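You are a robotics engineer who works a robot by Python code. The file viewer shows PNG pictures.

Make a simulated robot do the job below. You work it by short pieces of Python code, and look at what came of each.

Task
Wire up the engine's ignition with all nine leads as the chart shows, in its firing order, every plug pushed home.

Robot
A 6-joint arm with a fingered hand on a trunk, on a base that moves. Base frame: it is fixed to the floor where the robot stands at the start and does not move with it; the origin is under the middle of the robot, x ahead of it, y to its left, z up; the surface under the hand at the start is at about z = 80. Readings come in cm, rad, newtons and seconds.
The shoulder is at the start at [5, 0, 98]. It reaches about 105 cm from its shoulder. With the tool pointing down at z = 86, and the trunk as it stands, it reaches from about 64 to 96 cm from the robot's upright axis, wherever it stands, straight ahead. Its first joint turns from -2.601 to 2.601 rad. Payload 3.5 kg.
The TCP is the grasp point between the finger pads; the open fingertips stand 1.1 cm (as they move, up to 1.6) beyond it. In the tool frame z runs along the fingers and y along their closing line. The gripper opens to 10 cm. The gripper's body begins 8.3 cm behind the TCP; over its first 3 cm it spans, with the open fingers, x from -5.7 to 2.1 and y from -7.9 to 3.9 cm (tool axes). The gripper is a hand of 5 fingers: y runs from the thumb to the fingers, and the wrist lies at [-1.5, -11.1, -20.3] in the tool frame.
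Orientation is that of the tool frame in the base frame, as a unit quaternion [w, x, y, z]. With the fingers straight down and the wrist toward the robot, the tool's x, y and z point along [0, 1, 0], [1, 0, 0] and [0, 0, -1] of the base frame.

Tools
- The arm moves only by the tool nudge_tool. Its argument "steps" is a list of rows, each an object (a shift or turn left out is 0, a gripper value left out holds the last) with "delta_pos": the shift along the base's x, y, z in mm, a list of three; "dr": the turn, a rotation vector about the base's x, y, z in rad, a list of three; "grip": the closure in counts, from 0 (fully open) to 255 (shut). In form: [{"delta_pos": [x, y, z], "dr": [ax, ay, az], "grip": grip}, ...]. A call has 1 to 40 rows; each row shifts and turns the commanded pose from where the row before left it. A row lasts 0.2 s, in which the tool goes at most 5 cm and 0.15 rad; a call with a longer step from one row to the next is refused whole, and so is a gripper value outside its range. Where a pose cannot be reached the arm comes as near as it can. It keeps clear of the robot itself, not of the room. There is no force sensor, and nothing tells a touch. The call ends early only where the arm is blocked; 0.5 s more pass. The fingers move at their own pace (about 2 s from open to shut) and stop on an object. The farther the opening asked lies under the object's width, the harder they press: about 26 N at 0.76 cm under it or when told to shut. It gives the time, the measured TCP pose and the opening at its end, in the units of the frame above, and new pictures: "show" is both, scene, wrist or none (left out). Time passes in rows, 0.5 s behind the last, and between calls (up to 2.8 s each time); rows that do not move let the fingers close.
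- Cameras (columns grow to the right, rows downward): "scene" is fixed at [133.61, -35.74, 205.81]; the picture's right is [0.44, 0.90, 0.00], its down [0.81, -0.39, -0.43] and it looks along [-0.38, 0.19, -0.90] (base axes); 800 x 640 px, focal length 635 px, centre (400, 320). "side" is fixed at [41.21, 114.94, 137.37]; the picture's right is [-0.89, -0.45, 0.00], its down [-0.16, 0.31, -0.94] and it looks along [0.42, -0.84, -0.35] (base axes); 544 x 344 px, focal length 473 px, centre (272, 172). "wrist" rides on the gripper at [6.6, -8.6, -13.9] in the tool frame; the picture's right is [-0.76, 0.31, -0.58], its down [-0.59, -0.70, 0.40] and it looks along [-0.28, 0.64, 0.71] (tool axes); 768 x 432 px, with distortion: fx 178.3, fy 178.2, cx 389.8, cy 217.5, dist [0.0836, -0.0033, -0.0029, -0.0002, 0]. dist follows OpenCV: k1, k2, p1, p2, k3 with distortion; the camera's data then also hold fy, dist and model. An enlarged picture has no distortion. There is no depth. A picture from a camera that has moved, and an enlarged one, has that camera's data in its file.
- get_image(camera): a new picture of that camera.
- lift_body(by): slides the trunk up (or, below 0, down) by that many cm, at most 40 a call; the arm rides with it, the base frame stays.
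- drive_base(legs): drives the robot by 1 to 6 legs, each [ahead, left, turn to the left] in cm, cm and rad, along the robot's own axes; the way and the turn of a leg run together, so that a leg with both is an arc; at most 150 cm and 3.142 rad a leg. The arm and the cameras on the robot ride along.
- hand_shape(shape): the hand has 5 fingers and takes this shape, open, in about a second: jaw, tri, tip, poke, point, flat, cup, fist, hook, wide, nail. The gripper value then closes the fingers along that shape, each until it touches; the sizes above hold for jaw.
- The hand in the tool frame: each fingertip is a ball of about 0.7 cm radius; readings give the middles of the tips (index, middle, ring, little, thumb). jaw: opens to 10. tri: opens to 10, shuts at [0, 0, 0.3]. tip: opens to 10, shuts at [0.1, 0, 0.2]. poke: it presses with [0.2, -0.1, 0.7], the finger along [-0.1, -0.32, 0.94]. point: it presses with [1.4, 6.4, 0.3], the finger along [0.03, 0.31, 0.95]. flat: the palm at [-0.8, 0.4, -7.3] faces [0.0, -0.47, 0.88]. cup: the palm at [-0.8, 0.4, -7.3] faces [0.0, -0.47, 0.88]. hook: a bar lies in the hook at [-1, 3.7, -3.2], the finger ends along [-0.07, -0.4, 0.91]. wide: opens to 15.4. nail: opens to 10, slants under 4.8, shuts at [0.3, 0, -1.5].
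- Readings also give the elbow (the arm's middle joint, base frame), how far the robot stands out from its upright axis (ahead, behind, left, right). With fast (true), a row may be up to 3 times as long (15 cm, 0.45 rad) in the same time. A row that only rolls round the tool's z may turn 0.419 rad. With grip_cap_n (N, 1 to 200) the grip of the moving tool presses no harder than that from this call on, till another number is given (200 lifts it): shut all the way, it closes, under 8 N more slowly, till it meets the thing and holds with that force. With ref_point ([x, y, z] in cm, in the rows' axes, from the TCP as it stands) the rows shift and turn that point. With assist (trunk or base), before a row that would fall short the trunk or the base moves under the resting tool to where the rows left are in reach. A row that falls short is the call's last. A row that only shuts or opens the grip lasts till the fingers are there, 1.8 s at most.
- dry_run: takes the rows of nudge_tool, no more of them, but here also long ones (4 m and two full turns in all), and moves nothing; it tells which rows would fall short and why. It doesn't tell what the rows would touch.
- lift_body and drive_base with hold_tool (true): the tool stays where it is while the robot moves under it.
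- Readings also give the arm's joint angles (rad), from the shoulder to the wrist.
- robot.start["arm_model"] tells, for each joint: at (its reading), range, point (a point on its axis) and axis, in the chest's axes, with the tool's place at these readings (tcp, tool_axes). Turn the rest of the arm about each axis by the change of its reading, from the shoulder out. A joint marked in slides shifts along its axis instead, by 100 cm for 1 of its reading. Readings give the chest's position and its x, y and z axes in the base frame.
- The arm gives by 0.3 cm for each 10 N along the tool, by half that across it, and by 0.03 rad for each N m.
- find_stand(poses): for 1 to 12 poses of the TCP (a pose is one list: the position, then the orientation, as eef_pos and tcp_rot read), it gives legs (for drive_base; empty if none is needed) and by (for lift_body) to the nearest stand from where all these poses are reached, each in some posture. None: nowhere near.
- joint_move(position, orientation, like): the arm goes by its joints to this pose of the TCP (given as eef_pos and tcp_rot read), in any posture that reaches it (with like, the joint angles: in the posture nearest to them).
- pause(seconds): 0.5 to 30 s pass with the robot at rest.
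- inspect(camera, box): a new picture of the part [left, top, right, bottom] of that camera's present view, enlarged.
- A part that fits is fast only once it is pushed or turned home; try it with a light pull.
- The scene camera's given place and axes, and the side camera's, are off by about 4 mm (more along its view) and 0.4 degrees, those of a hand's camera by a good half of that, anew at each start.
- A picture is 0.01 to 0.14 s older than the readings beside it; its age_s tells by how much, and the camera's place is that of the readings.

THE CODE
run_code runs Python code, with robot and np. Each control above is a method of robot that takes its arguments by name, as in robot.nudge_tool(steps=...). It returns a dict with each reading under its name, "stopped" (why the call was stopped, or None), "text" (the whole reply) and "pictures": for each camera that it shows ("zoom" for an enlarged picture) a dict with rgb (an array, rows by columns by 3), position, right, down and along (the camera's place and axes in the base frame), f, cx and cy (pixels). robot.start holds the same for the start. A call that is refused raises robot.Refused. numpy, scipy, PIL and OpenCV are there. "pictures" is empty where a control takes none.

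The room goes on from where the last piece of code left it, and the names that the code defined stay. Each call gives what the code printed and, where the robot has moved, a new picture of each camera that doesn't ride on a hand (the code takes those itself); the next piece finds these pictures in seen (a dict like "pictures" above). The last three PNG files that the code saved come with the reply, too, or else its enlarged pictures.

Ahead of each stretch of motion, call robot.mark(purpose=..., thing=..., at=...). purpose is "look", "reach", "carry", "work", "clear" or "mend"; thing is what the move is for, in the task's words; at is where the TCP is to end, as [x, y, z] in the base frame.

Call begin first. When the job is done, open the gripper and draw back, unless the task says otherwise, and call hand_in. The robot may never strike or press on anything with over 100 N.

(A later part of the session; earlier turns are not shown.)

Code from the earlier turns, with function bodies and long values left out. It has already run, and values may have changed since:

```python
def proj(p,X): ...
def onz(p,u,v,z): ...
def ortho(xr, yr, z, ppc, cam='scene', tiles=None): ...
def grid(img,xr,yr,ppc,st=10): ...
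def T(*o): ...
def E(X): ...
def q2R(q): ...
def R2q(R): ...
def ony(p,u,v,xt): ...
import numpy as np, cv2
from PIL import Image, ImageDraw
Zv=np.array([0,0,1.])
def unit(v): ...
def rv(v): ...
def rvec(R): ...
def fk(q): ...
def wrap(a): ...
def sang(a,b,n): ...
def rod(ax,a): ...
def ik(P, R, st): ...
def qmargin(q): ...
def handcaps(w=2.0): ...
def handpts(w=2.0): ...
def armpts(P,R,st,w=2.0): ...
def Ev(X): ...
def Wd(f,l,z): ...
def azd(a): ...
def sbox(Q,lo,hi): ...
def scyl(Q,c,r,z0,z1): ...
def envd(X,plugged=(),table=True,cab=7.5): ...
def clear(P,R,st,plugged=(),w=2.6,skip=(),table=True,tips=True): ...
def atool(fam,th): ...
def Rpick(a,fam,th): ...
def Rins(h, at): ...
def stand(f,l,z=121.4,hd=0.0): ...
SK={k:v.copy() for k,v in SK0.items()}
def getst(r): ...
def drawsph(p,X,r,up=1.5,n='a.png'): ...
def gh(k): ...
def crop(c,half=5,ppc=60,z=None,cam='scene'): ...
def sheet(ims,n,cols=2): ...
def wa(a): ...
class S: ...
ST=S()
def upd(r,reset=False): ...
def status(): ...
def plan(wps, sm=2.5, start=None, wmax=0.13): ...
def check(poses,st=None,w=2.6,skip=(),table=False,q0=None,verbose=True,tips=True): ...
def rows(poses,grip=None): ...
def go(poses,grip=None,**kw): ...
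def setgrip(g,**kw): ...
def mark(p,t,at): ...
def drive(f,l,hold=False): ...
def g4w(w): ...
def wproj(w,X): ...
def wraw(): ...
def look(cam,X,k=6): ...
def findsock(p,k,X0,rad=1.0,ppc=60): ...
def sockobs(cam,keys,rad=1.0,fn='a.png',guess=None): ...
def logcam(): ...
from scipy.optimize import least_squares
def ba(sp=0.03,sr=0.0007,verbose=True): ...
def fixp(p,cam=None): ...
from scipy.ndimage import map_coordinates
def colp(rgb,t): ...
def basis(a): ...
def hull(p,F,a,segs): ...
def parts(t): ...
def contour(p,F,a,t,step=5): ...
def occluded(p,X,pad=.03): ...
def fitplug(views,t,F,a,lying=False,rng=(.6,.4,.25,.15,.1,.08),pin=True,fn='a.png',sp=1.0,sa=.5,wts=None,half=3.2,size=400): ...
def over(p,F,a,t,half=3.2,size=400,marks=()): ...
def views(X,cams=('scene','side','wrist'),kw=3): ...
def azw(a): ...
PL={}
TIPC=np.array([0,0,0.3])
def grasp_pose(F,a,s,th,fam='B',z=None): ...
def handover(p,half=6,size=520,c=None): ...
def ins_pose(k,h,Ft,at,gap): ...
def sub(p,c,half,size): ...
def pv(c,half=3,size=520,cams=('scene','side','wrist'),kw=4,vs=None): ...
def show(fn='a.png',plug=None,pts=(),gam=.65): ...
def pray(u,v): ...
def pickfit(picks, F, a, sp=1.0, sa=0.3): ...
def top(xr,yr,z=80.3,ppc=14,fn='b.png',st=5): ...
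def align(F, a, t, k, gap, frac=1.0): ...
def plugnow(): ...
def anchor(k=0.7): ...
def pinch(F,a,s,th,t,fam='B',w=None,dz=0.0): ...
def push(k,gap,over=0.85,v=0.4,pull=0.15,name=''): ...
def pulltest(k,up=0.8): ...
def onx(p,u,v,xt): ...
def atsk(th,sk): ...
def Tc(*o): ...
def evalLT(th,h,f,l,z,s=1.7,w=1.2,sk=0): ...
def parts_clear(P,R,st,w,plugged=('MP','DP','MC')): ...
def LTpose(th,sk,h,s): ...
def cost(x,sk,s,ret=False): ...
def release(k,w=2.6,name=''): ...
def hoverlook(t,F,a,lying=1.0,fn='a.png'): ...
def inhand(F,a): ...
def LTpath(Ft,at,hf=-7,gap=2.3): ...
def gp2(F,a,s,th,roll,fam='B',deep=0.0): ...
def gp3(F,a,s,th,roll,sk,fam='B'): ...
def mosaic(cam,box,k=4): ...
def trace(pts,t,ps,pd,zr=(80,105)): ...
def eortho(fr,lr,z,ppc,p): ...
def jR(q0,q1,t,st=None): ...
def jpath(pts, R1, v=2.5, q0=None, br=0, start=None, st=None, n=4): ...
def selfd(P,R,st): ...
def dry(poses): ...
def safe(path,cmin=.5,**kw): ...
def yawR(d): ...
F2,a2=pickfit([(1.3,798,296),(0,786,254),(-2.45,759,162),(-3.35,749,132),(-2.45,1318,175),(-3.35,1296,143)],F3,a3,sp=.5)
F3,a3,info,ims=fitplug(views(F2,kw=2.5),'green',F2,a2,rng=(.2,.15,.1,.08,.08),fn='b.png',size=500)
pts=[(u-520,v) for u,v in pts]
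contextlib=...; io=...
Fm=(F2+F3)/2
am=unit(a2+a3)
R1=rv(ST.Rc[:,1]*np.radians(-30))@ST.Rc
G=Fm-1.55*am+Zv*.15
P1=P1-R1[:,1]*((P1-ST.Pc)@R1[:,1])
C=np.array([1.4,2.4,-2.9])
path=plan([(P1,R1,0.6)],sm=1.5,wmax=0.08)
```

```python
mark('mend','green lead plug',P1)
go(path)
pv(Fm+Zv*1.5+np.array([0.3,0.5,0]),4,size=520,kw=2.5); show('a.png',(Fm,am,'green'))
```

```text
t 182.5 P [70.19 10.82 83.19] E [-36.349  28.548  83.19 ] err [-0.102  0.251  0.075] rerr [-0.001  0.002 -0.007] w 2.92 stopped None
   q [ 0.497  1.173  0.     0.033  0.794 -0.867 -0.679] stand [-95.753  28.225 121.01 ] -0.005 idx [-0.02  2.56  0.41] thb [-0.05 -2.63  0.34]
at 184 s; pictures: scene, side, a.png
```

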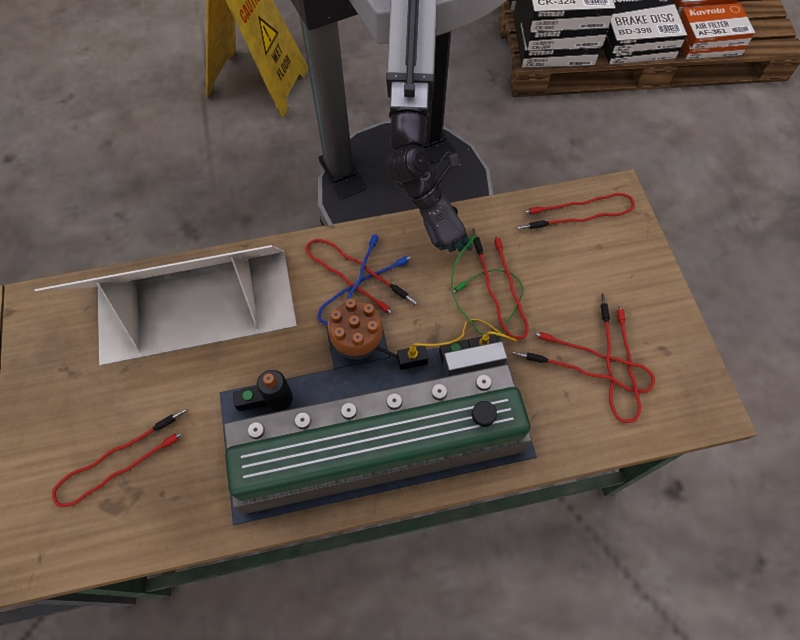

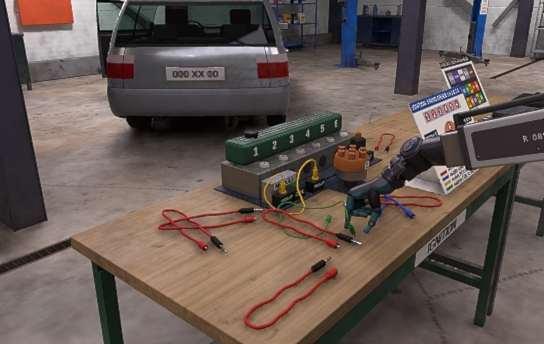

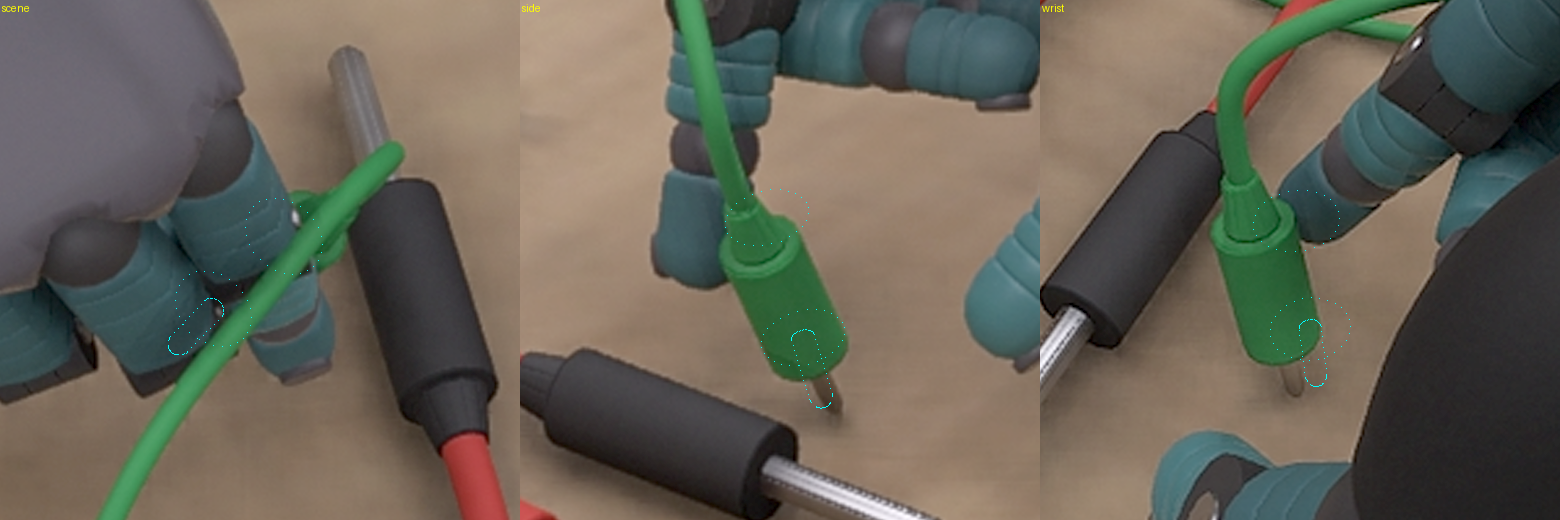

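```python
F2,a2=pickfit([(1.3,836,410),(-2.45,762,247),(-3.35,740,205),(1.3,1294,390),(-2.45,1252,225),(-3.35,1240,183)],Fm,am,sp=.7)
print(F2,a2,'tip',F2+1.4*a2); inhand(F2,a2)
anchor()
F3,a3,info,ims=fitplug(views(F2,kw=2.5),'green',F2,a2,rng=(.4,.3,.2,.15,.1,.08,.08),fn='b.png',size=500); print(F3,a3,info,'tip',F3+1.4*a3); inhand(F3,a3)
print(ST.Pc,ST.P)
```

```text
resid [0.05, 0.01, 0.07, 0.04, 0.02, 0.09]
[70.932 10.541 81.066] [-0.24  -0.392 -0.888] tip [70.596  9.993 79.822]
Ft [-1.039  0.848  1.675] at [-0.762 -0.164  0.626] theta 39.4 grip s 1.44 tips off axis [-0.09  -1.118 -0.401]
anchor: cam-tcp [-0.035 -0.202 -0.135] Pc [70.208 10.674 83.12 ]
[70.966 10.558 81.163] [-0.253 -0.406 -0.878] [('scene', 2, 0.046), ('side', 32, 0.023), ('wrist', 27, 0.02)] tip [70.612  9.99  79.934]
Ft [-0.977  0.876  1.596] at [-0.772 -0.176  0.611] theta 38.4 grip s 1.31 tips off axis [-0.071 -1.142 -0.418]
[70.208 10.674 83.12 ] [70.19 10.82 83.19]
at 187 s; pictures: b.png
```

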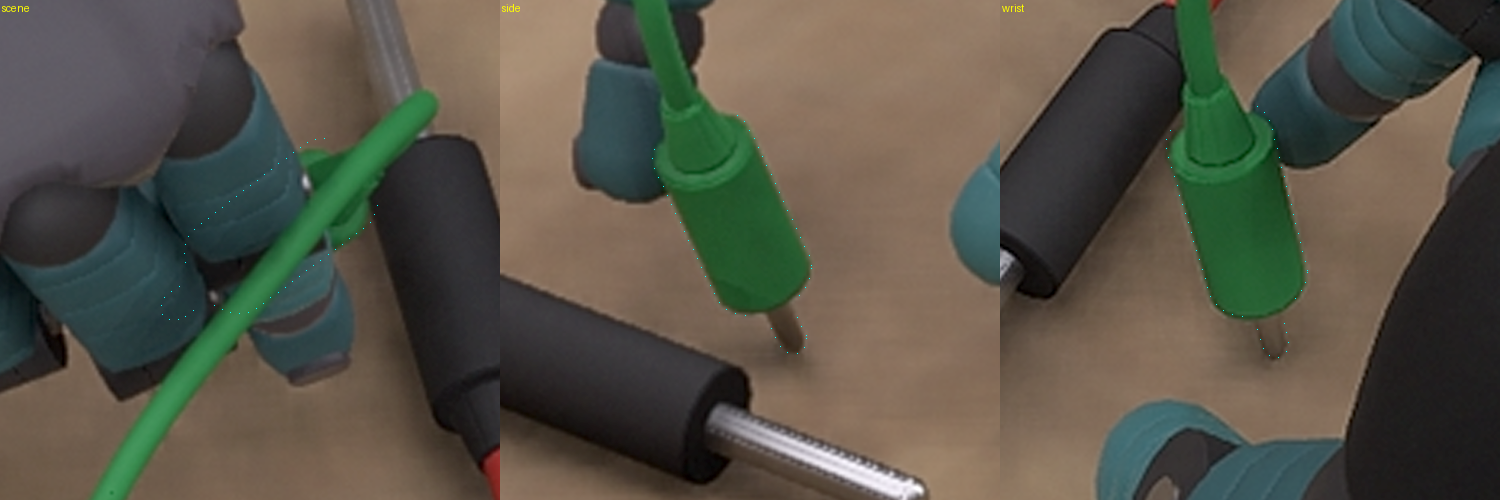

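```python
src='''
def teal(rgb):
    c=cv2.GaussianBlur(rgb.astype(np.float32),(0,0),.8); R,G,B=c[...,0],c[...,1],c[...,2]; m=c.max(2)+6; sg=lambda x:1/(1+np.exp(-np.clip(x,-20,20)))
    return sg(((B-R)/m-.13)/.04)*sg(((G-R)/m-.1)/.04)*sg((.16-(G-B)/m)/.04)
def fittips(vs,fn='c.png',r0=.7,size=300):
    out=[];ims=[]
    k=max(ST.w,.5)/2+.7-1.05
    for j,dirt in ((0,unit([-.1,-(.35-.15*k),1.25])),(4,unit([0,1.15-.22*k,1.5]))):
        X=ST.P+ST.R@ST.tips[j]-Zv*.13; X0=X.copy(); dw=ST.R@dirt; r=r0
        for rg in (.3,.2,.12,.08):
            data=[]
            for p in vs:
                if 'tl' not in p: p['tl']=teal(p['rgb'])
                v=unit(X-p['position']); u1,u2=basis(v); th=np.linspace(0,2*np.pi,60,endpoint=False); ring=np.outer(np.cos(th),u1)+np.outer(np.sin(th),u2)
                ring=ring[ring@dw>-.05]; sc=p['f']/((X-p['position'])@p['along']); ts=np.arange(-rg-.08,rg+.081,.01)
                U=proj(p,(X+(r+ts)[None,:,None]*ring[:,None]).reshape(-1,3)).reshape(len(ring),len(ts),2); Hh,Ww=p['tl'].shape
                pr=map_coordinates(p['tl'],[U[...,1]-.5,U[...,0]-.5],order=1,mode='nearest'); ker=np.r_[np.ones(8),0,-np.ones(8)]/8
                e=np.array([np.correlate(x,ker,'valid') for x in pr]); i=e.argmax(1); ok=(e.max(1)>.5)&(U[...,0].min(1)>2)&(U[...,0].max(1)<Ww-2)&(U[...,1].min(1)>2)&(U[...,1].max(1)<Hh-2)
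                T=X+(r+ts[8:-8][i])[:,None]*ring; p['tt%d'%j]=T[ok]
                if ok.sum()>3: data.append((p['position'],(T[ok]-p['position'])/np.linalg.norm(T[ok]-p['position'],axis=1)[:,None]))
            def res(x): return np.concatenate([(np.linalg.norm(np.cross(x[:3]-o,d),axis=1)-x[3])/.03 for o,d in data]+[(x[:3]-X0)/.3,[(x[3]-r0)/.01]])
            s=least_squares(res,np.r_[X,r],loss='cauchy',f_scale=1.5); X=s.x[:3]; r=s.x[3]
        out.append(X); print('tip',j,X,'r',round(r,3),'minus reading',X-(ST.P+ST.R@ST.tips[j]),[len(d) for o,d in data])
        for p in vs:
            q=sub(p,X,1.5,size); im=Image.fromarray(np.clip(255*(q['rgb']/255.)**.65,0,255).astype(np.uint8)); dr=ImageDraw.Draw(im)
            u1,u2=basis(unit(X-p['position'])); th=np.linspace(0,6.28,60); dr.point([tuple(x) for x in proj(q,X+r*(np.outer(np.cos(th),u1)+np.outer(np.sin(th),u2)))],fill=(255,255,0))
            if len(p['tt%d'%j]): dr.point([tuple(x) for x in proj(q,p['tt%d'%j])],fill=(255,0,0))
            ims.append(im)
    if fn: sheet(ims,fn,len(vs))
    return out
def reloff(T,F,a):
    y=unit(T[0]-T[1]); n=unit(np.cross(a,y)); n=n if n@ST.R[:,2]>0 else -n; m=(T[0]+T[1])/2
    c=np.linalg.solve(np.stack([-a,y,n],1),m-F); print('s',c[0].round(2),'y',c[1].round(2),'tips beyond the axis',c[2].round(2)); return c,n,y
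'''
open('lib12.py','w').write(src); exec(src)
vs=views(ST.P,kw=2.2)
T=fittips(vs)
F3,a3,info,ims=fitplug(vs,'green',F3,a3,rng=(.2,.15,.1,.08,.08),fn='b.png',size=400); print(F3,a3,info,'tip',F3+1.4*a3); reloff(T,F3,a3)
```

```text
tip 0 [72.812 10.515 82.591] r 0.628 minus reading [ 0.076 -0.216 -0.115] [33, 22, 22]
tip 4 [67.69  11.044 82.898] r 0.696 minus reading [ 0.119 -0.137 -0.073] [31, 33]
[70.962 10.57  81.164] [-0.258 -0.4   -0.879] [('scene', 2, 0.042), ('side', 32, 0.03), ('wrist', 27, 0.019)] tip [70.601 10.011 79.933]
s 1.46 y -1.06 tips beyond the axis -0.54
at 190 s; pictures: c.png, b.png
```

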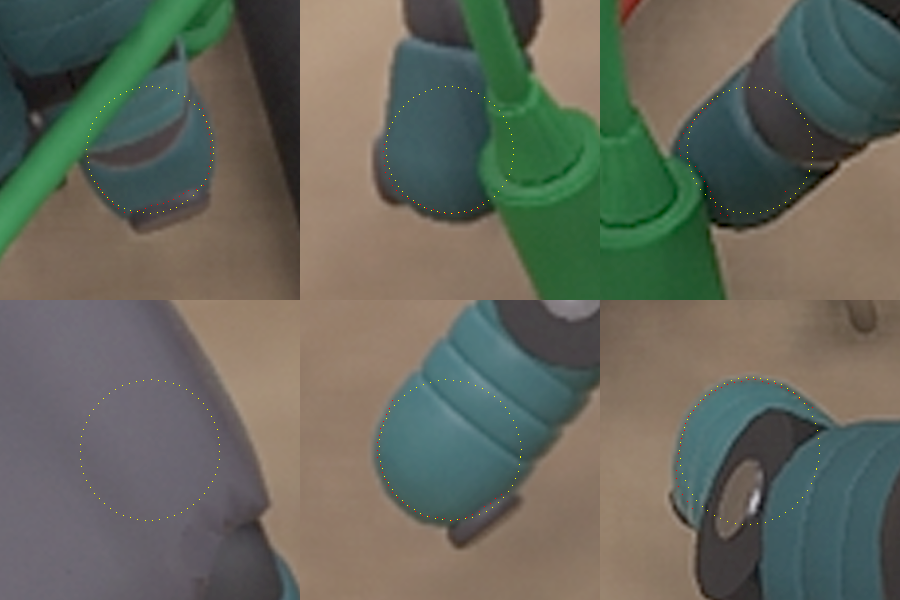

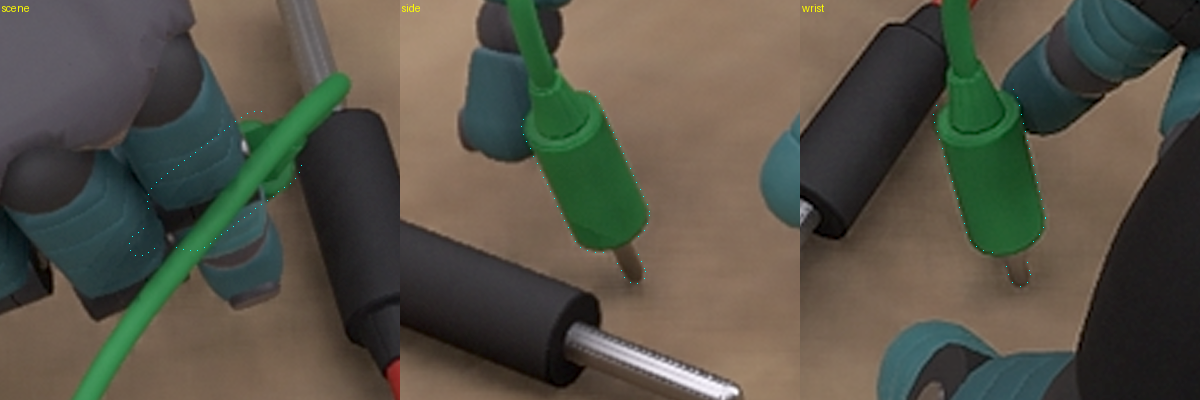

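```python
import time
t0=time.time(); res=[]
for fam in 'BA':
  for th in (25,32,40,48,56):
    at=atool(fam,th)
    for h in range(-180,180,6):
        R=Rins(h,at); P=SK['LT']+Zv*1.7-R@TIPC
        hp,hr,hn=handpts(1.0); X=P+hp@R.T; D=envd(X,ST.plugged,True); ch=min((d-hr).min() for k,d in D.items() if k!='sLT')
        if ch<-.5: continue
        best=None
        for f in (-77,-84):
          for l in range(-130,70,8):
            for z in (104,112,121):
                st=stand(f,l,z)
                for q in ik(P,R,st):
                    m=qmargin(q)
                    if m<.06: continue
                    sd=selfd(P,R,st)
                    if sd<-.5: continue
                    c=clear(P,R,st,ST.plugged,w=1.0,skip=('sLT',))
                    sc=min(c[0],2)+min(m,.3)
                    if best is None or sc>best[0]: best=(sc,c,f,l,z,q.round(2).tolist())
        if best and best[1][0]>-.4: res.append((fam,th,h,round(ch,2))+best[1:])
print(time.time()-t0)
for r_ in res: print(r_)
```

```text
185.6464388370514
('B', 25, -6, np.float64(-0.31), (-0.31, 'coil', 'thb'), -77, 14, 112, [0.75, 1.23, 0.0, 0.07, 1.64, 0.26, -0.24])
('B', 25, 0, np.float64(-0.08), (-0.08, 'coil', 'thb'), -77, 30, 104, [1.02, 1.41, 0.0, 0.15, 0.44, -0.2, 0.83])
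('B', 25, 108, np.float64(0.31), (0.31, 'block', 'mid'), -77, -98, 104, [-0.49, 1.44, 0.0, 0.31, 1.09, -0.5, 0.1])
('B', 25, 114, np.float64(-0.27), (-0.27, 'block', 'mid'), -77, -90, 104, [-0.38, 1.43, 0.0, 0.27, 1.19, -0.69, -0.07])
('B', 32, -6, np.float64(-0.34), (-0.34, 'coil', 'thb'), -77, 14, 112, [0.75, 1.28, 0.0, 0.07, -1.07, -0.33, 2.4])
('B', 32, 0, np.float64(-0.12), (-0.12, 'coil', 'thb'), -77, 30, 104, [1.01, 1.44, 0.0, 0.15, 0.14, -0.31, 1.06])
('B', 40, 0, np.float64(-0.18), (-0.18, 'coil', 'thb'), -77, 30, 104, [0.99, 1.48, 0.0, 0.16, -0.04, -0.45, 1.15])
('B', 48, 0, np.float64(-0.24), (-0.24, 'coil', 'thb'), -77, 30, 104, [0.97, 1.52, 0.0, 0.17, -0.16, -0.59, 1.18])
('B', 56, 6, np.float64(-0.11), (-0.11, 'coil', 'thb'), -77, 46, 104, [1.13, 1.55, 0.0, 0.3, 0.07, -0.71, 0.74])
('A', 25, 48, np.float64(1.39), (-0.26, 'chart', 'boom'), -77, -98, 104, [-0.49, 1.48, 0.0, 0.31, 1.19, -0.82, -2.67])
('A', 25, 60, np.float64(1.39), (0.01, 'chart', 'boom'), -77, -90, 104, [-0.37, 1.47, 0.0, 0.3, 1.24, -1.13, -2.81])
('A', 25, 66, np.float64(1.39), (0.46, 'chart', 'boom'), -77, -90, 104, [-0.35, 1.48, 0.0, 0.32, 1.24, -1.24, -2.85])
('A', 56, -102, np.float64(-0.24), (-0.24, 'coil', 'thb'), -77, 6, 104, [0.56, 1.58, 0.0, 0.09, -0.51, -0.87, -0.13])
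('A', 56, 90, np.float64(1.42), (-0.27, 'chart', 'boom'), -77, -50, 121, [0.04, 1.35, 0.0, 0.3, -2.51, 1.92, 0.04])
at 190 s; pictures: none, as the robot has not moved
```

```python
c,n,y=reloff(T,F3,a3)
P1=ST.Pc+n*0.62+y*0.35+a3*0.05
mark('mend','green lead plug',P1)
go(plan([(P1,None,0.35)],sm=1.0))
vs=views(ST.P,kw=2.2)
F4,a4,info,ims=fitplug(vs,'green',F3,a3,rng=(.6,.4,.3,.2,.15,.1,.08,.08),fn='b.png',size=400); print(F4,a4,info,'tip',F4+1.4*a4)
T=fittips(vs); reloff(T,F4,a4); inhand(F4,a4)
```

```text
s 1.46 y -1.06 tips beyond the axis -0.54
t 191.0 P [70.57 11.27 82.63] E [-36.085  29.074  82.63 ] err [-0.015  0.094 -0.159] rerr [-0.001  0.002 -0.002] w 2.92 stopped None
   q [ 0.485  1.164  0.     0.037  0.798 -0.853 -0.677] stand [-95.744  28.227 121.01 ] -0.005 idx [-0.02  2.56  0.41] thb [-0.05 -2.63  0.34]
[70.656 11.599 81.015] [-0.938  0.347 -0.018] [('side', 21, 0.023), ('wrist', 7, 0.041)] tip [69.344 12.085 80.991]
tip 0 [73.167 11.051 82.105] r 0.644 minus reading [ 0.051 -0.13  -0.041] [18, 20, 31]
tip 4 [68.07  11.486 82.411] r 0.72 minus reading [ 0.118 -0.145 -0.   ] [31, 33]
s 2.37 y -2.37 tips beyond the axis -1.1
Ft [-0.343  0.115  1.479] at [ 0.203 -0.966  0.162] theta 38.6 grip s -0.03 tips off axis [ 0.302 -0.123 -1.109]
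at 192 s; pictures: scene, side, b.png, c.png
```

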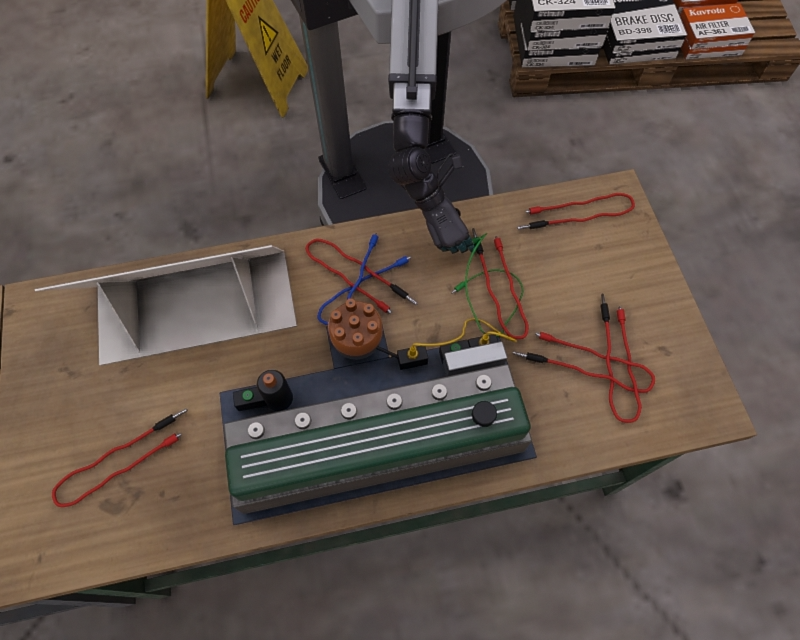

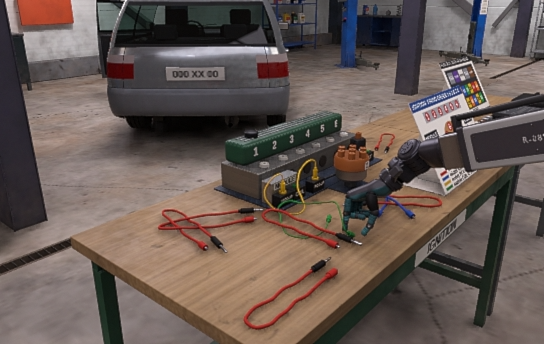

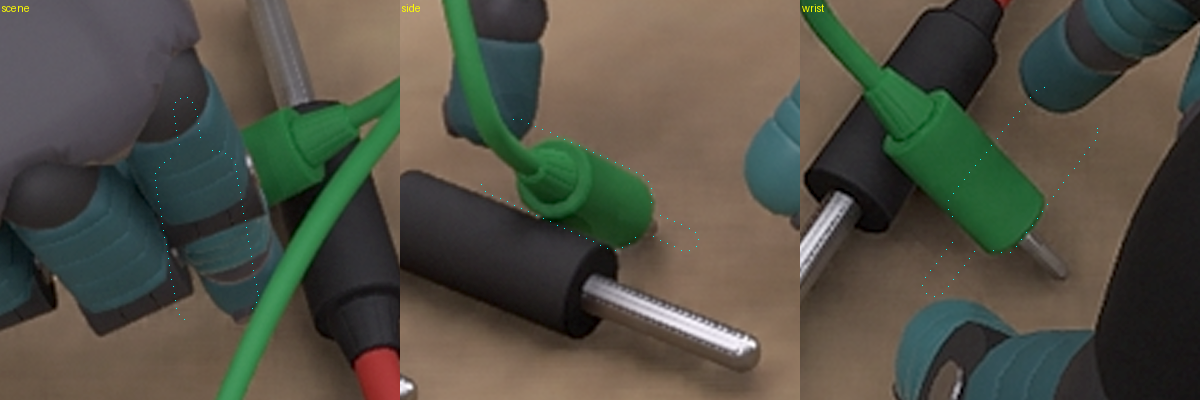

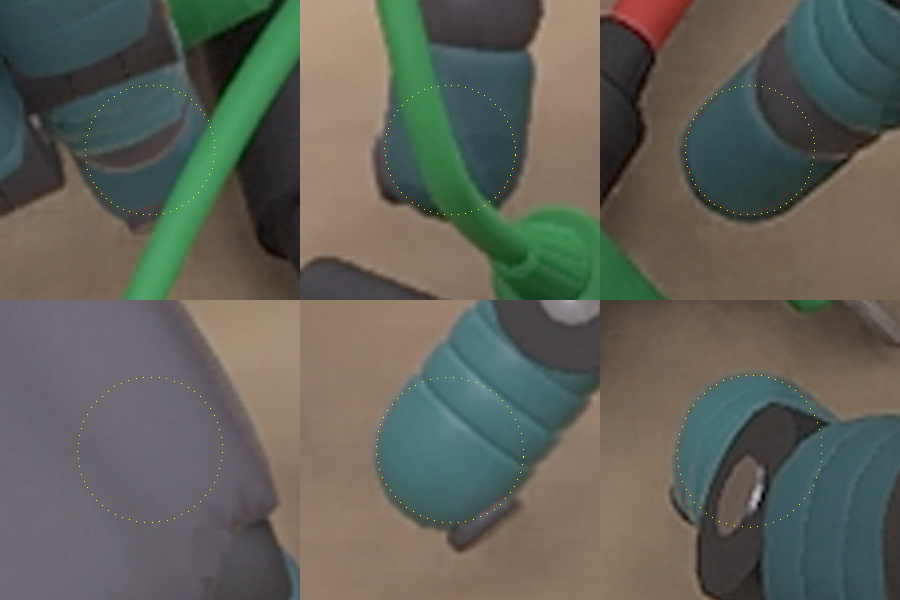

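```python
a0=unit([-.15,-.83,-.53]); F0=np.array([70.7,9.9,80.0])-1.4*a0
vs=views(F0-a0,kw=2.2)
F4,a4,info,ims=fitplug(vs,'green',F0,a0,rng=(.8,.6,.4,.3,.2,.15,.1,.08,.08),fn='b.png',size=500); print(F4,a4,info,'tip',F4+1.4*a4,'az',azw(a4),'el',np.degrees(np.arcsin(a4[2]))); inhand(F4,a4)
pv(F4+Zv*3+np.array([3,3,0]),9,size=520,kw=1.3); show('a.png',(F4,a4,'green'))
```

```text
[70.996 11.08  80.745] [-0.194 -0.807 -0.558] [('scene', 6, 0.04), ('side', 23, 0.016), ('wrist', 28, 0.024)] tip [70.724  9.951 79.964] az -103.53722124891151 el -33.93989453312721
Ft [-0.888  0.514  1.497] at [-0.985 -0.091  0.148] theta 8.6 grip s 0.96 tips off axis [-0.089 -0.637 -0.98 ]
at 197 s; pictures: b.png, a.png
```

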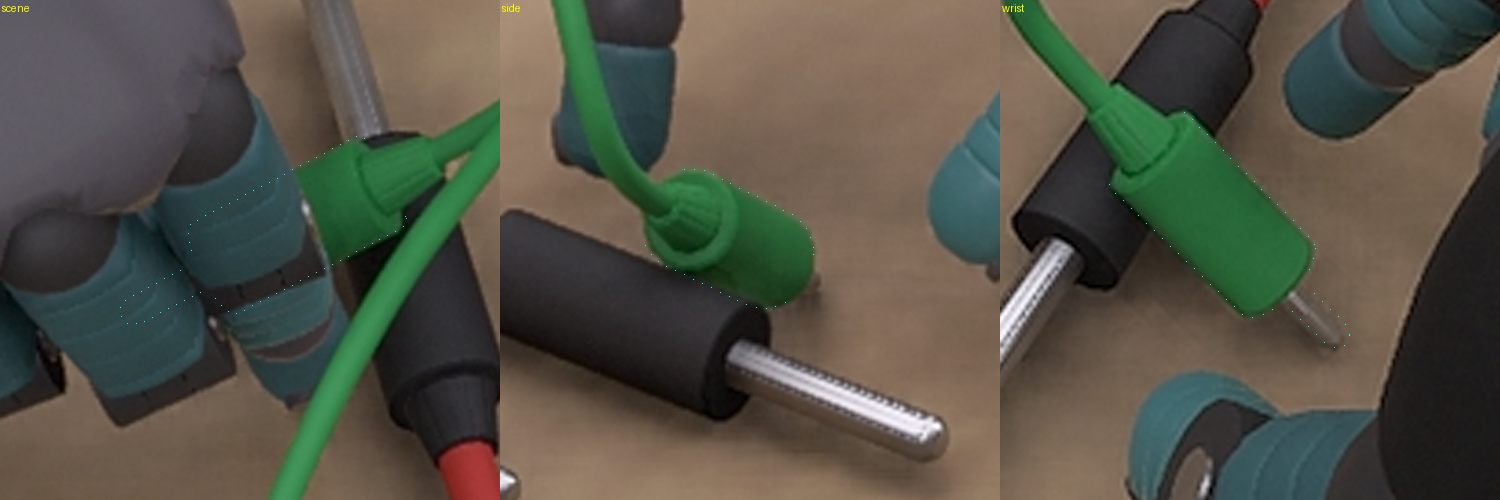

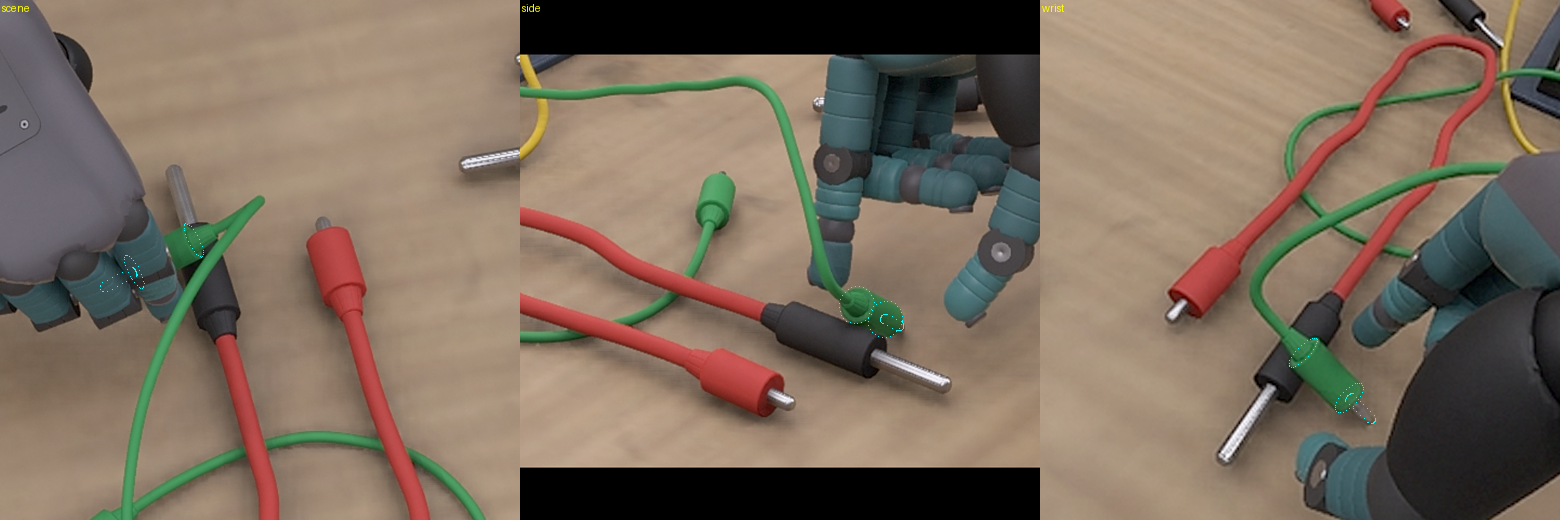

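```python
pts=[(835,290),(822,262),(812,225),(803,185),(792,140),(778,103),(760,86),(735,81),(690,86),(640,88),(590,92),(540,93)]
pts=[(u-520,v) for u,v in pts]
for pd in (ST.pv[0],ST.pv[2]):
    with contextlib.redirect_stdout(io.StringIO()): out=trace(pts,'green',ST.pv[1],pd,zr=(81,93))
    print(pd['cam'])
    for p_,o in zip(pts,out): print(p_,[(X.round(1).tolist()) for X in o])
Fb,ab,info,ims=fitplug(views(Wd(-35,31.3,80.6),kw=2.2),'black',Wd(-36.7,31.4,80.65),azd(175),lying=True,fn='b.png',size=500); print(Fb,ab,azw(ab),info)
```

```text
scene
(315, 290) [[72.4, 12.8, 82.4], [72.0, 14.1, 83.1]]
(302, 262) [[73.0, 12.5, 83.2]]
(292, 225) [[73.5, 12.1, 84.3], [72.8, 14.4, 85.5]]
(283, 185) [[74.1, 11.6, 85.5], [73.7, 13.0, 86.2]]
(272, 140) [[74.8, 11.0, 86.9], [74.4, 12.4, 87.5]]
(258, 103) [[75.6, 10.4, 87.9], [74.7, 13.0, 89.1]]
(240, 86) [[76.9, 8.6, 87.6]]
(215, 81) [[78.5, 6.8, 86.7]]
(170, 86) [[81.2, 4.2, 84.9], [80.9, 5.0, 85.3]]
(120, 88) [[81.6, 8.4, 86.4]]
(70, 92) [[82.5, 11.0, 87.2]]
(20, 93) [[83.8, 12.5, 87.4]]
wrist
(315, 290) [[71.8, 14.5, 83.3]]
(302, 262) [[72.2, 15.0, 84.5]]
(292, 225) [[72.8, 14.5, 85.5]]
(283, 185) [[74.2, 11.2, 85.3], [73.8, 12.5, 86.0], [73.5, 13.4, 86.4]]
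(272, 140) [[74.5, 12.0, 87.3], [73.6, 14.7, 88.6]]
(258, 103) [[75.6, 10.3, 87.8], [74.4, 14.0, 89.6]]
(240, 86) [[76.9, 8.7, 87.6]]
(215, 81) [[76.6, 12.2, 89.2]]
(170, 86) [[78.5, 11.5, 88.4]]
(120, 88) [[80.8, 10.5, 87.4]]
(70, 92) [[83.0, 9.7, 86.5]]
(20, 93) []
[70.526 13.732 80.642] [-0.969  0.246 -0.02 ] 165.76390908106274 [('scene', 39, 0.019), ('side', 63, 0.042), ('wrist', 46, 0.045)]
at 200 s; pictures: b.png
```

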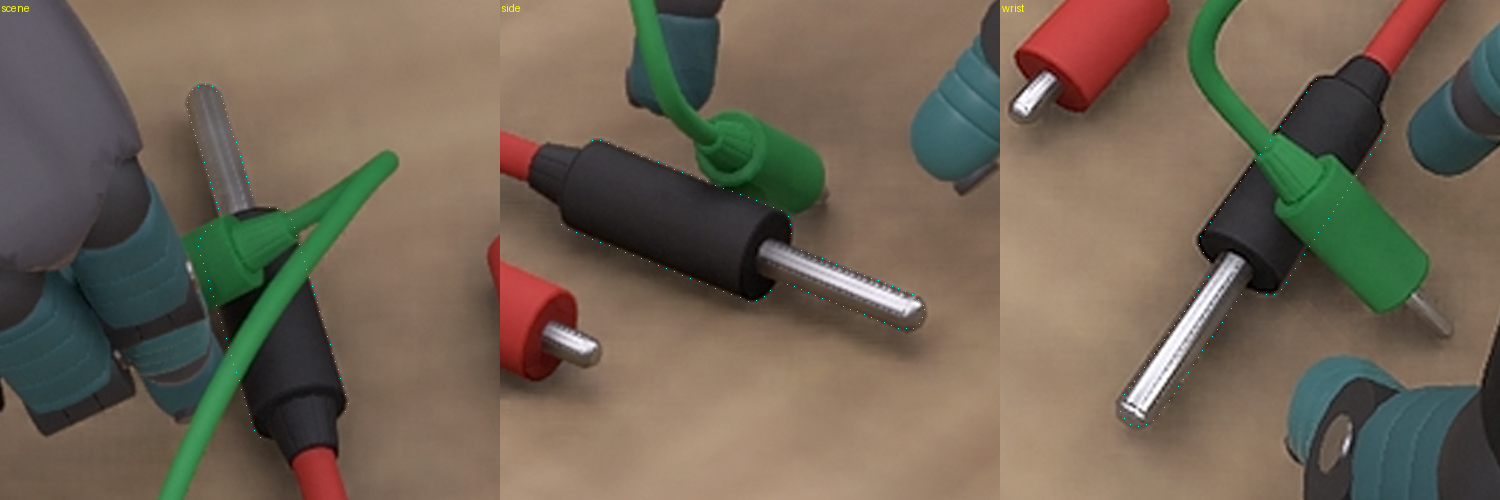

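```python
PL['G1']=(F4,a4); anchor()
R1=Rpick(a4,'B',31); G=F4-1.0*a4; nn=unit(np.cross(a4,R1[:,1])); nn=nn if nn@R1[:,2]>0 else -nn
P1=G+nn*0.05+np.array([-.08,.08,.1])-R1@np.array([0.03,0,.33])
path=plan([((ST.Pc+P1)/2+Zv*.35,rv(rvec(R1@ST.Rc.T)*.7)@ST.Rc,.6),(P1,R1,0.4)],sm=1.5,wmax=0.09)
print(P1,len(path))
if safe(path,.1,w=2.4,table=True):
    mark('reach','green lead plug',P1)
    go(path,grip={2:g4w(2.3)})
    vs=views(ST.P,kw=2.2)
    F5,a5,info,ims=fitplug(vs,'green',F4,a4,rng=(.4,.3,.2,.15,.1,.08,.08),fn='b.png',size=450); print(F5,a5,info,'tip',F5+1.4*a5)
    T=fittips(vs); reloff(T,F5,a5); inhand(F5,a5)
```

```text
anchor: cam-tcp [-0.045 -0.217  0.159] Pc [70.559 11.166 82.733]
[71.105 11.948 81.69 ] 8
rows 8 clear (0.76, 'table', 'thb', 7) qmargin (np.float64(0.0), 7, array([ 0.28,  1.16,  0.  ,  0.  ,  0.14, -0.52, -0.13])) jump 0.12 qend [ 0.28  1.16  0.    0.    0.14 -0.52 -0.13]
   self 3.8
at 202 s; pictures: none, as the robot has not moved
```

```python
def tiltR(deg,az): return rv(np.cross(Zv,azd(az))*np.radians(deg))
for th in (23,30):
  for tilt in (0,4):
    res=[]
    for h in (-6,-3,0,3,6,9):
        R0_=Rins(h,atool('B',th)); D=tiltR(tilt,-90); R=D@R0_; P=SK['LT']+D@(Zv*1.0)-R@TIPC
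        for f in (-77,):
          for l in (30,38,46,54):
            for z in (100,104,108,112,117):
                st=stand(f,l,z)
                q=max(ik(P,R,st),key=qmargin); m=qmargin(q)
                if m<.08: continue
                pc=parts_clear(P,R,st,1.0,ST.plugged)
                c=clear(P,R,st,ST.plugged,w=1.0,skip=('sLT','boxes'))
                res.append((c[0],h,f,l,z,c[1:],q.round(2).tolist()))
    res.sort(key=lambda x:-x[0]); print(th,tilt); [print('  ',x) for x in res[:4]]
print(pc)
```

```text
23 0
   (0.06, 3, -77, 46, 100, ('coil', 'thb'), [1.19, 1.47, 0.0, 0.27, 0.94, -0.38, 0.31])
   (0.06, 3, -77, 46, 104, ('coil', 'thb'), [1.19, 1.42, 0.0, 0.27, 1.06, -0.35, 0.18])
   (0.06, 3, -77, 46, 108, ('coil', 'thb'), [1.19, 1.36, 0.0, 0.28, 1.19, -0.33, 0.04])
   (-0.01, 3, -77, 46, 112, ('chart', 'boom'), [1.19, 1.31, 0.0, 0.29, 1.34, -0.31, -0.11])
23 4
   (0.04, 0, -77, 38, 100, ('coil', 'thb'), [1.11, 1.47, 0.0, 0.2, 0.64, -0.33, 0.69])
   (0.04, 0, -77, 38, 104, ('coil', 'thb'), [1.11, 1.41, 0.0, 0.21, 0.76, -0.29, 0.56])
   (0.04, 0, -77, 38, 108, ('coil', 'thb'), [1.11, 1.36, 0.0, 0.22, 0.92, -0.25, 0.4])
   (0.04, 0, -77, 46, 100, ('coil', 'thb'), [1.18, 1.48, 0.0, 0.27, 0.76, -0.38, 0.55])
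30 0
   (0.02, 3, -77, 46, 100, ('coil', 'thb'), [1.18, 1.5, 0.0, 0.27, 0.65, -0.43, 0.52])
   (-0.0, 3, -77, 46, 104, ('chart', 'boom'), [1.18, 1.45, 0.0, 0.27, 0.72, -0.39, 0.44])
   (-0.09, 3, -77, 46, 108, ('chart', 'boom'), [1.18, 1.39, 0.0, 0.28, 0.82, -0.36, 0.34])
   (-0.11, 0, -77, 30, 100, ('coil', 'thb'), [1.01, 1.49, 0.0, 0.15, 0.17, -0.33, 1.05])
30 4
   (0.01, 0, -77, 38, 100, ('coil', 'thb'), [1.1, 1.5, 0.0, 0.21, 0.39, -0.42, 0.86])
   (0.01, 0, -77, 46, 100, ('coil', 'thb'), [1.17, 1.51, 0.0, 0.27, 0.51, -0.46, 0.72])
   (0.01, 0, -77, 46, 104, ('coil', 'thb'), [1.17, 1.46, 0.0, 0.27, 0.57, -0.41, 0.65])
   (0.01, 0, -77, 46, 108, ('coil', 'thb'), [1.17, 1.4, 0.0, 0.28, 0.64, -0.37, 0.58])
{'table': (3.26, 'lit'), 'block': (5.15, 'idx'), 'cover': (11.38, 'idx'), 'oil': (42.19, 'cam'), 'module': (31.76, 'boom'), 'boxes': (1.48, 'thb'), 'dist': (9.93, 'boom'), 'coil': (0.39, 'thb'), 'chart': (-2.88, 'boom'), 'sT1': (10.52, 'boom'), 'sT5': (13.9, 'boom'), 'sT3': (17.07, 'boom'), 'sT6': (17.07, 'boom'), 'sT2': (13.41, 'fln'), 'sT4': (11.05, 'boom'), 'sTC': (13.9, 'boom'), 'sDP': (26.27, 'boom'), 'pDP': (25.24, 'boom'), 'sMC': (32.04, 'boom'), 'sMP': (35.61, 'boom'), 'pMP': (34.44, 'boom'), 'sC1': (39.81, 'boom'), 'sC2': (33.98, 'thb'), 'sC3': (25.74, 'thb'), 'sC4': (17.9, 'thb'), 'sC5': (11.0, 'thb'), 'sC6': (7.28, 'thb'), 'sCT': (4.04, 'thb'), 'sLT': (1.62, 'thb')}
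at 202 s; pictures: none, as the robot has not moved
```

```python
sc=fixp(robot.get_image(camera='scene')['pictures']['scene'],'scene')
for n_,(u,v) in dict(pal1=(512,96),pal2=(795,80),pal3=(500,35),sign1=(283,115),sign2=(207,97),sign3=(306,77),baseL=(492,185),baseR=(318,190),baseB=(430,125)).items():
    X=onz(sc,u,v,0 if 'base' not in n_ else 20); print(n_,X.round(0),Ev(X)[0].round(0))
print(ST.r['text'])
```

```text
pal1 [-26.  94.   0.] [-150.   87.    0.]
pal2 [ 19. 208.   0.] [-132.  209.    0.]
pal3 [-60. 107.   0.] [-186.   92.    0.]
sign1 [-60.   2.  -0.] [-160.  -10.   -0.]
sign2 [-83. -23.   0.] [-177.  -40.    0.]
sign3 [-75.  19.   0.] [-180.    3.    0.]
baseL [22. 54. 20.] [-93.  59.  20.]
baseR [-3. -3. 20.] [-104.   -2.   20.]
baseB [-12.  46.  20.] [-124.   44.   20.]
time_s: 191.0
eef_pos: [70.57, 11.27, 82.63]
tcp_rot: [-0.165, 0.725, 0.651, 0.152]
width: 2.92
shape: tip
fingertips: [[-0.02, 2.56, 0.41], [-0.89, -1.21, -3.3], [-2.36, -1.66, -4.05], [-3.24, -1.58, -4.87], [-0.05, -2.63, 0.34]]
joint angles: [0.485, 1.164, 0.0, 0.037, 0.798, -0.853, -0.677]
elbow: [51.36, 6.74, 104.81]
joints allow a turn about the tool's z of: [2.793, -2.094]
trunk travel left (down, up): [-70.6, 0.4]
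robot x, y, heading: [12.64, 24.42, -0.01]
stands out: [62.3, 33.4, 31.3, 31.7]
chest position: [12.37, 24.41, 121.01]
chest axes: [[1.0, -0.0047, 0.0009], [0.0047, 1.0, -0.0002], [-0.0009, 0.0002, 1.0]]
at 204 s; pictures: none, as the robot has not moved
```

```python
st2=stand(-95.7,46.5,121)
print([ (qmargin(q).round(2),q.round(2)) for q in ik(ST.Pc,ST.Rc,st2)],selfd(ST.Pc,ST.Rc,st2))
print([ (qmargin(q).round(2),q.round(2)) for q in ik(P1,R1,st2)],selfd(P1,R1,st2))
mark('reach','green lead plug',P1)
drive(-95.7,46.5,hold=True); anchor(.5)
vs=views(ST.P,kw=2.2)
F5,a5,info,ims=fitplug(vs,'green',F4,a4,rng=(.4,.3,.2,.15,.1,.08,.08),fn='b.png',size=450); print(F5,a5,info,'tip',F5+1.4*a5)
```

```text
[(np.float64(0.53), array([ 0.82,  1.22,  0.  ,  0.11,  0.8 , -1.11, -0.89])), (np.float64(0.52), array([ 0.82,  1.22,  0.  ,  0.11, -2.35,  1.11,  2.25]))] 2.5040747028007466
[(np.float64(0.2), array([ 0.67,  1.19,  0.  ,  0.04,  0.49, -0.67, -0.72])), (np.float64(0.2), array([ 0.67,  1.19,  0.  ,  0.04, -2.65,  0.67,  2.42]))] 4.132021300429732
t 208.0 P [70.71 11.02 82.74] E [-35.89   28.864  82.74 ] err [0. 0. 0.] rerr [0. 0. 0.] w 2.92 stopped None
   q [ 0.813  1.216  0.     0.106  0.794 -1.108 -0.888] stand [-95.657  46.156 121.06 ] -0.003 idx [-0.02  2.56  0.41] thb [-0.05 -2.63  0.34]
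anchor: cam-tcp [-0.098 -0.05   0.009] Pc [70.686 11.008 82.742]
[70.951 11.212 80.821] [-0.219 -0.805 -0.551] [('scene', 9, 0.051), ('side', 23, 0.015), ('wrist', 30, 0.024)] tip [70.644 10.085 80.05 ]
at 210 s; pictures: scene, side, b.png
```

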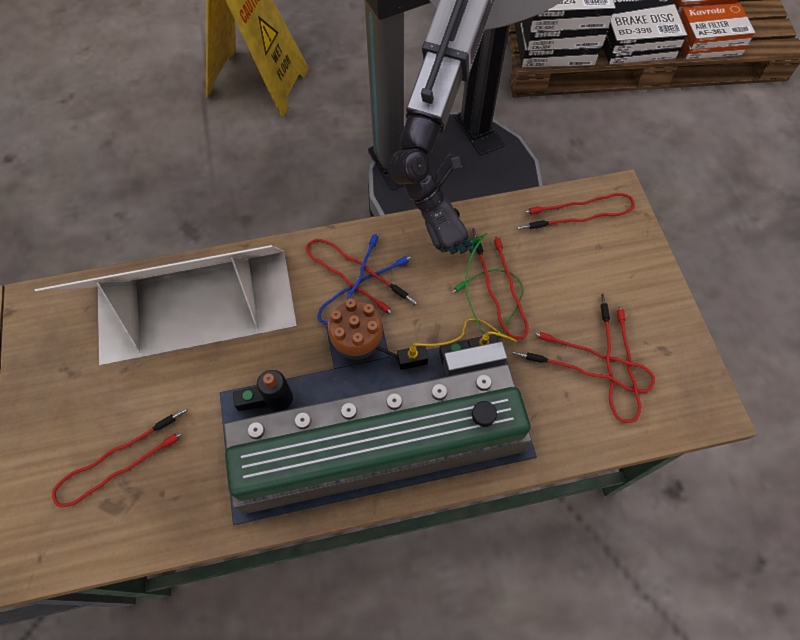

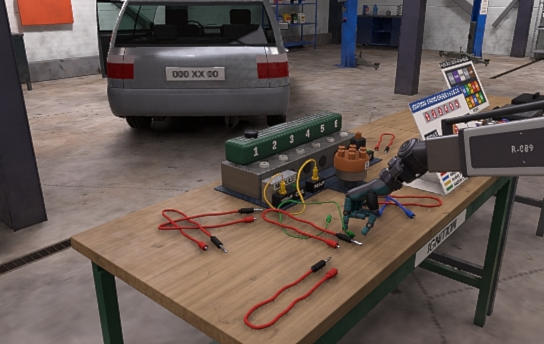

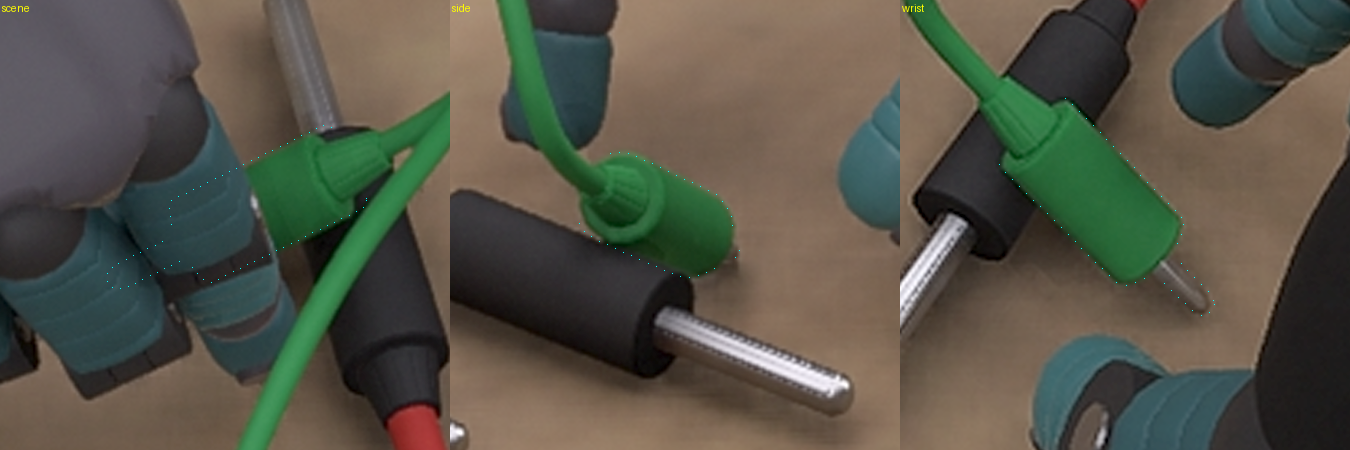

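```python
Fm=(F4+F5)/2; am=unit(a4+a5); PL['G1']=(Fm,am)
R1=Rpick(am,'B',31); G=Fm-1.0*am; nn=unit(np.cross(am,R1[:,1])); nn=nn if nn@R1[:,2]>0 else -nn
P1=G+nn*0.03+np.array([-.05,.05,.1])-R1@np.array([0.03,0,.33])
path=plan([((ST.Pc+P1)/2+Zv*.35,rv(rvec(R1@ST.Rc.T)*.7)@ST.Rc,.6),(P1,R1,0.4)],sm=1.5,wmax=0.09)
print(P1,len(path))
if safe(path,.1,w=2.4,table=True):
    mark('reach','green lead plug',P1)
    go(path,grip={2:g4w(2.3)})
    vs=views(ST.P,kw=2.2)
    F5,a5,info,ims=fitplug(vs,'green',Fm,am,rng=(.4,.3,.2,.15,.1,.08,.08),fn='b.png',size=450); print(F5,a5,info,'tip',F5+1.4*a5)
    T=fittips(vs); reloff(T,F5,a5); inhand(F5,a5)
```

```text
[71.123 11.974 81.741] 8
rows 8 clear (0.81, 'table', 'thb', 7) qmargin (np.float64(0.188), 7, array([ 0.66,  1.19,  0.  ,  0.04,  0.47, -0.65, -0.69])) jump 0.08 qend [ 0.66  1.19  0.    0.04  0.47 -0.65 -0.69]
   self 2.65
t 213.7 P [71.13 12.   81.55] E [-35.711  29.915  81.55 ] err [ 0.007  0.026 -0.191] rerr [-0.001 -0.002 -0.003] w 2.27 stopped None
   q [ 0.654  1.189  0.     0.038  0.463 -0.646 -0.682] stand [-95.664  46.185 121.06 ] -0.003 idx [0.   1.82 0.41] thb [ 0.07 -2.03  0.32]
[70.558 11.394 80.806] [-0.049 -0.838 -0.543] [('side', 16, 0.028), ('wrist', 17, 0.008)] tip [70.49  10.22  80.046]
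tip 0 [72.892 11.523 81.123] r 0.644 minus reading [-0.006 -0.038 -0.022] [17, 25, 32]
tip 4 [69.114 12.582 81.325] r 0.703 minus reading [-0.073 -0.009  0.097] [31, 32]
s 0.89 y 0.41 tips beyond the axis 0.05
Ft [-0.758 -0.403  0.578] at [-0.848  0.162  0.505] theta 30.8 grip s 0.73 tips off axis [0.172 0.416 0.156]
at 214 s; pictures: scene, side, b.png, c.png
```

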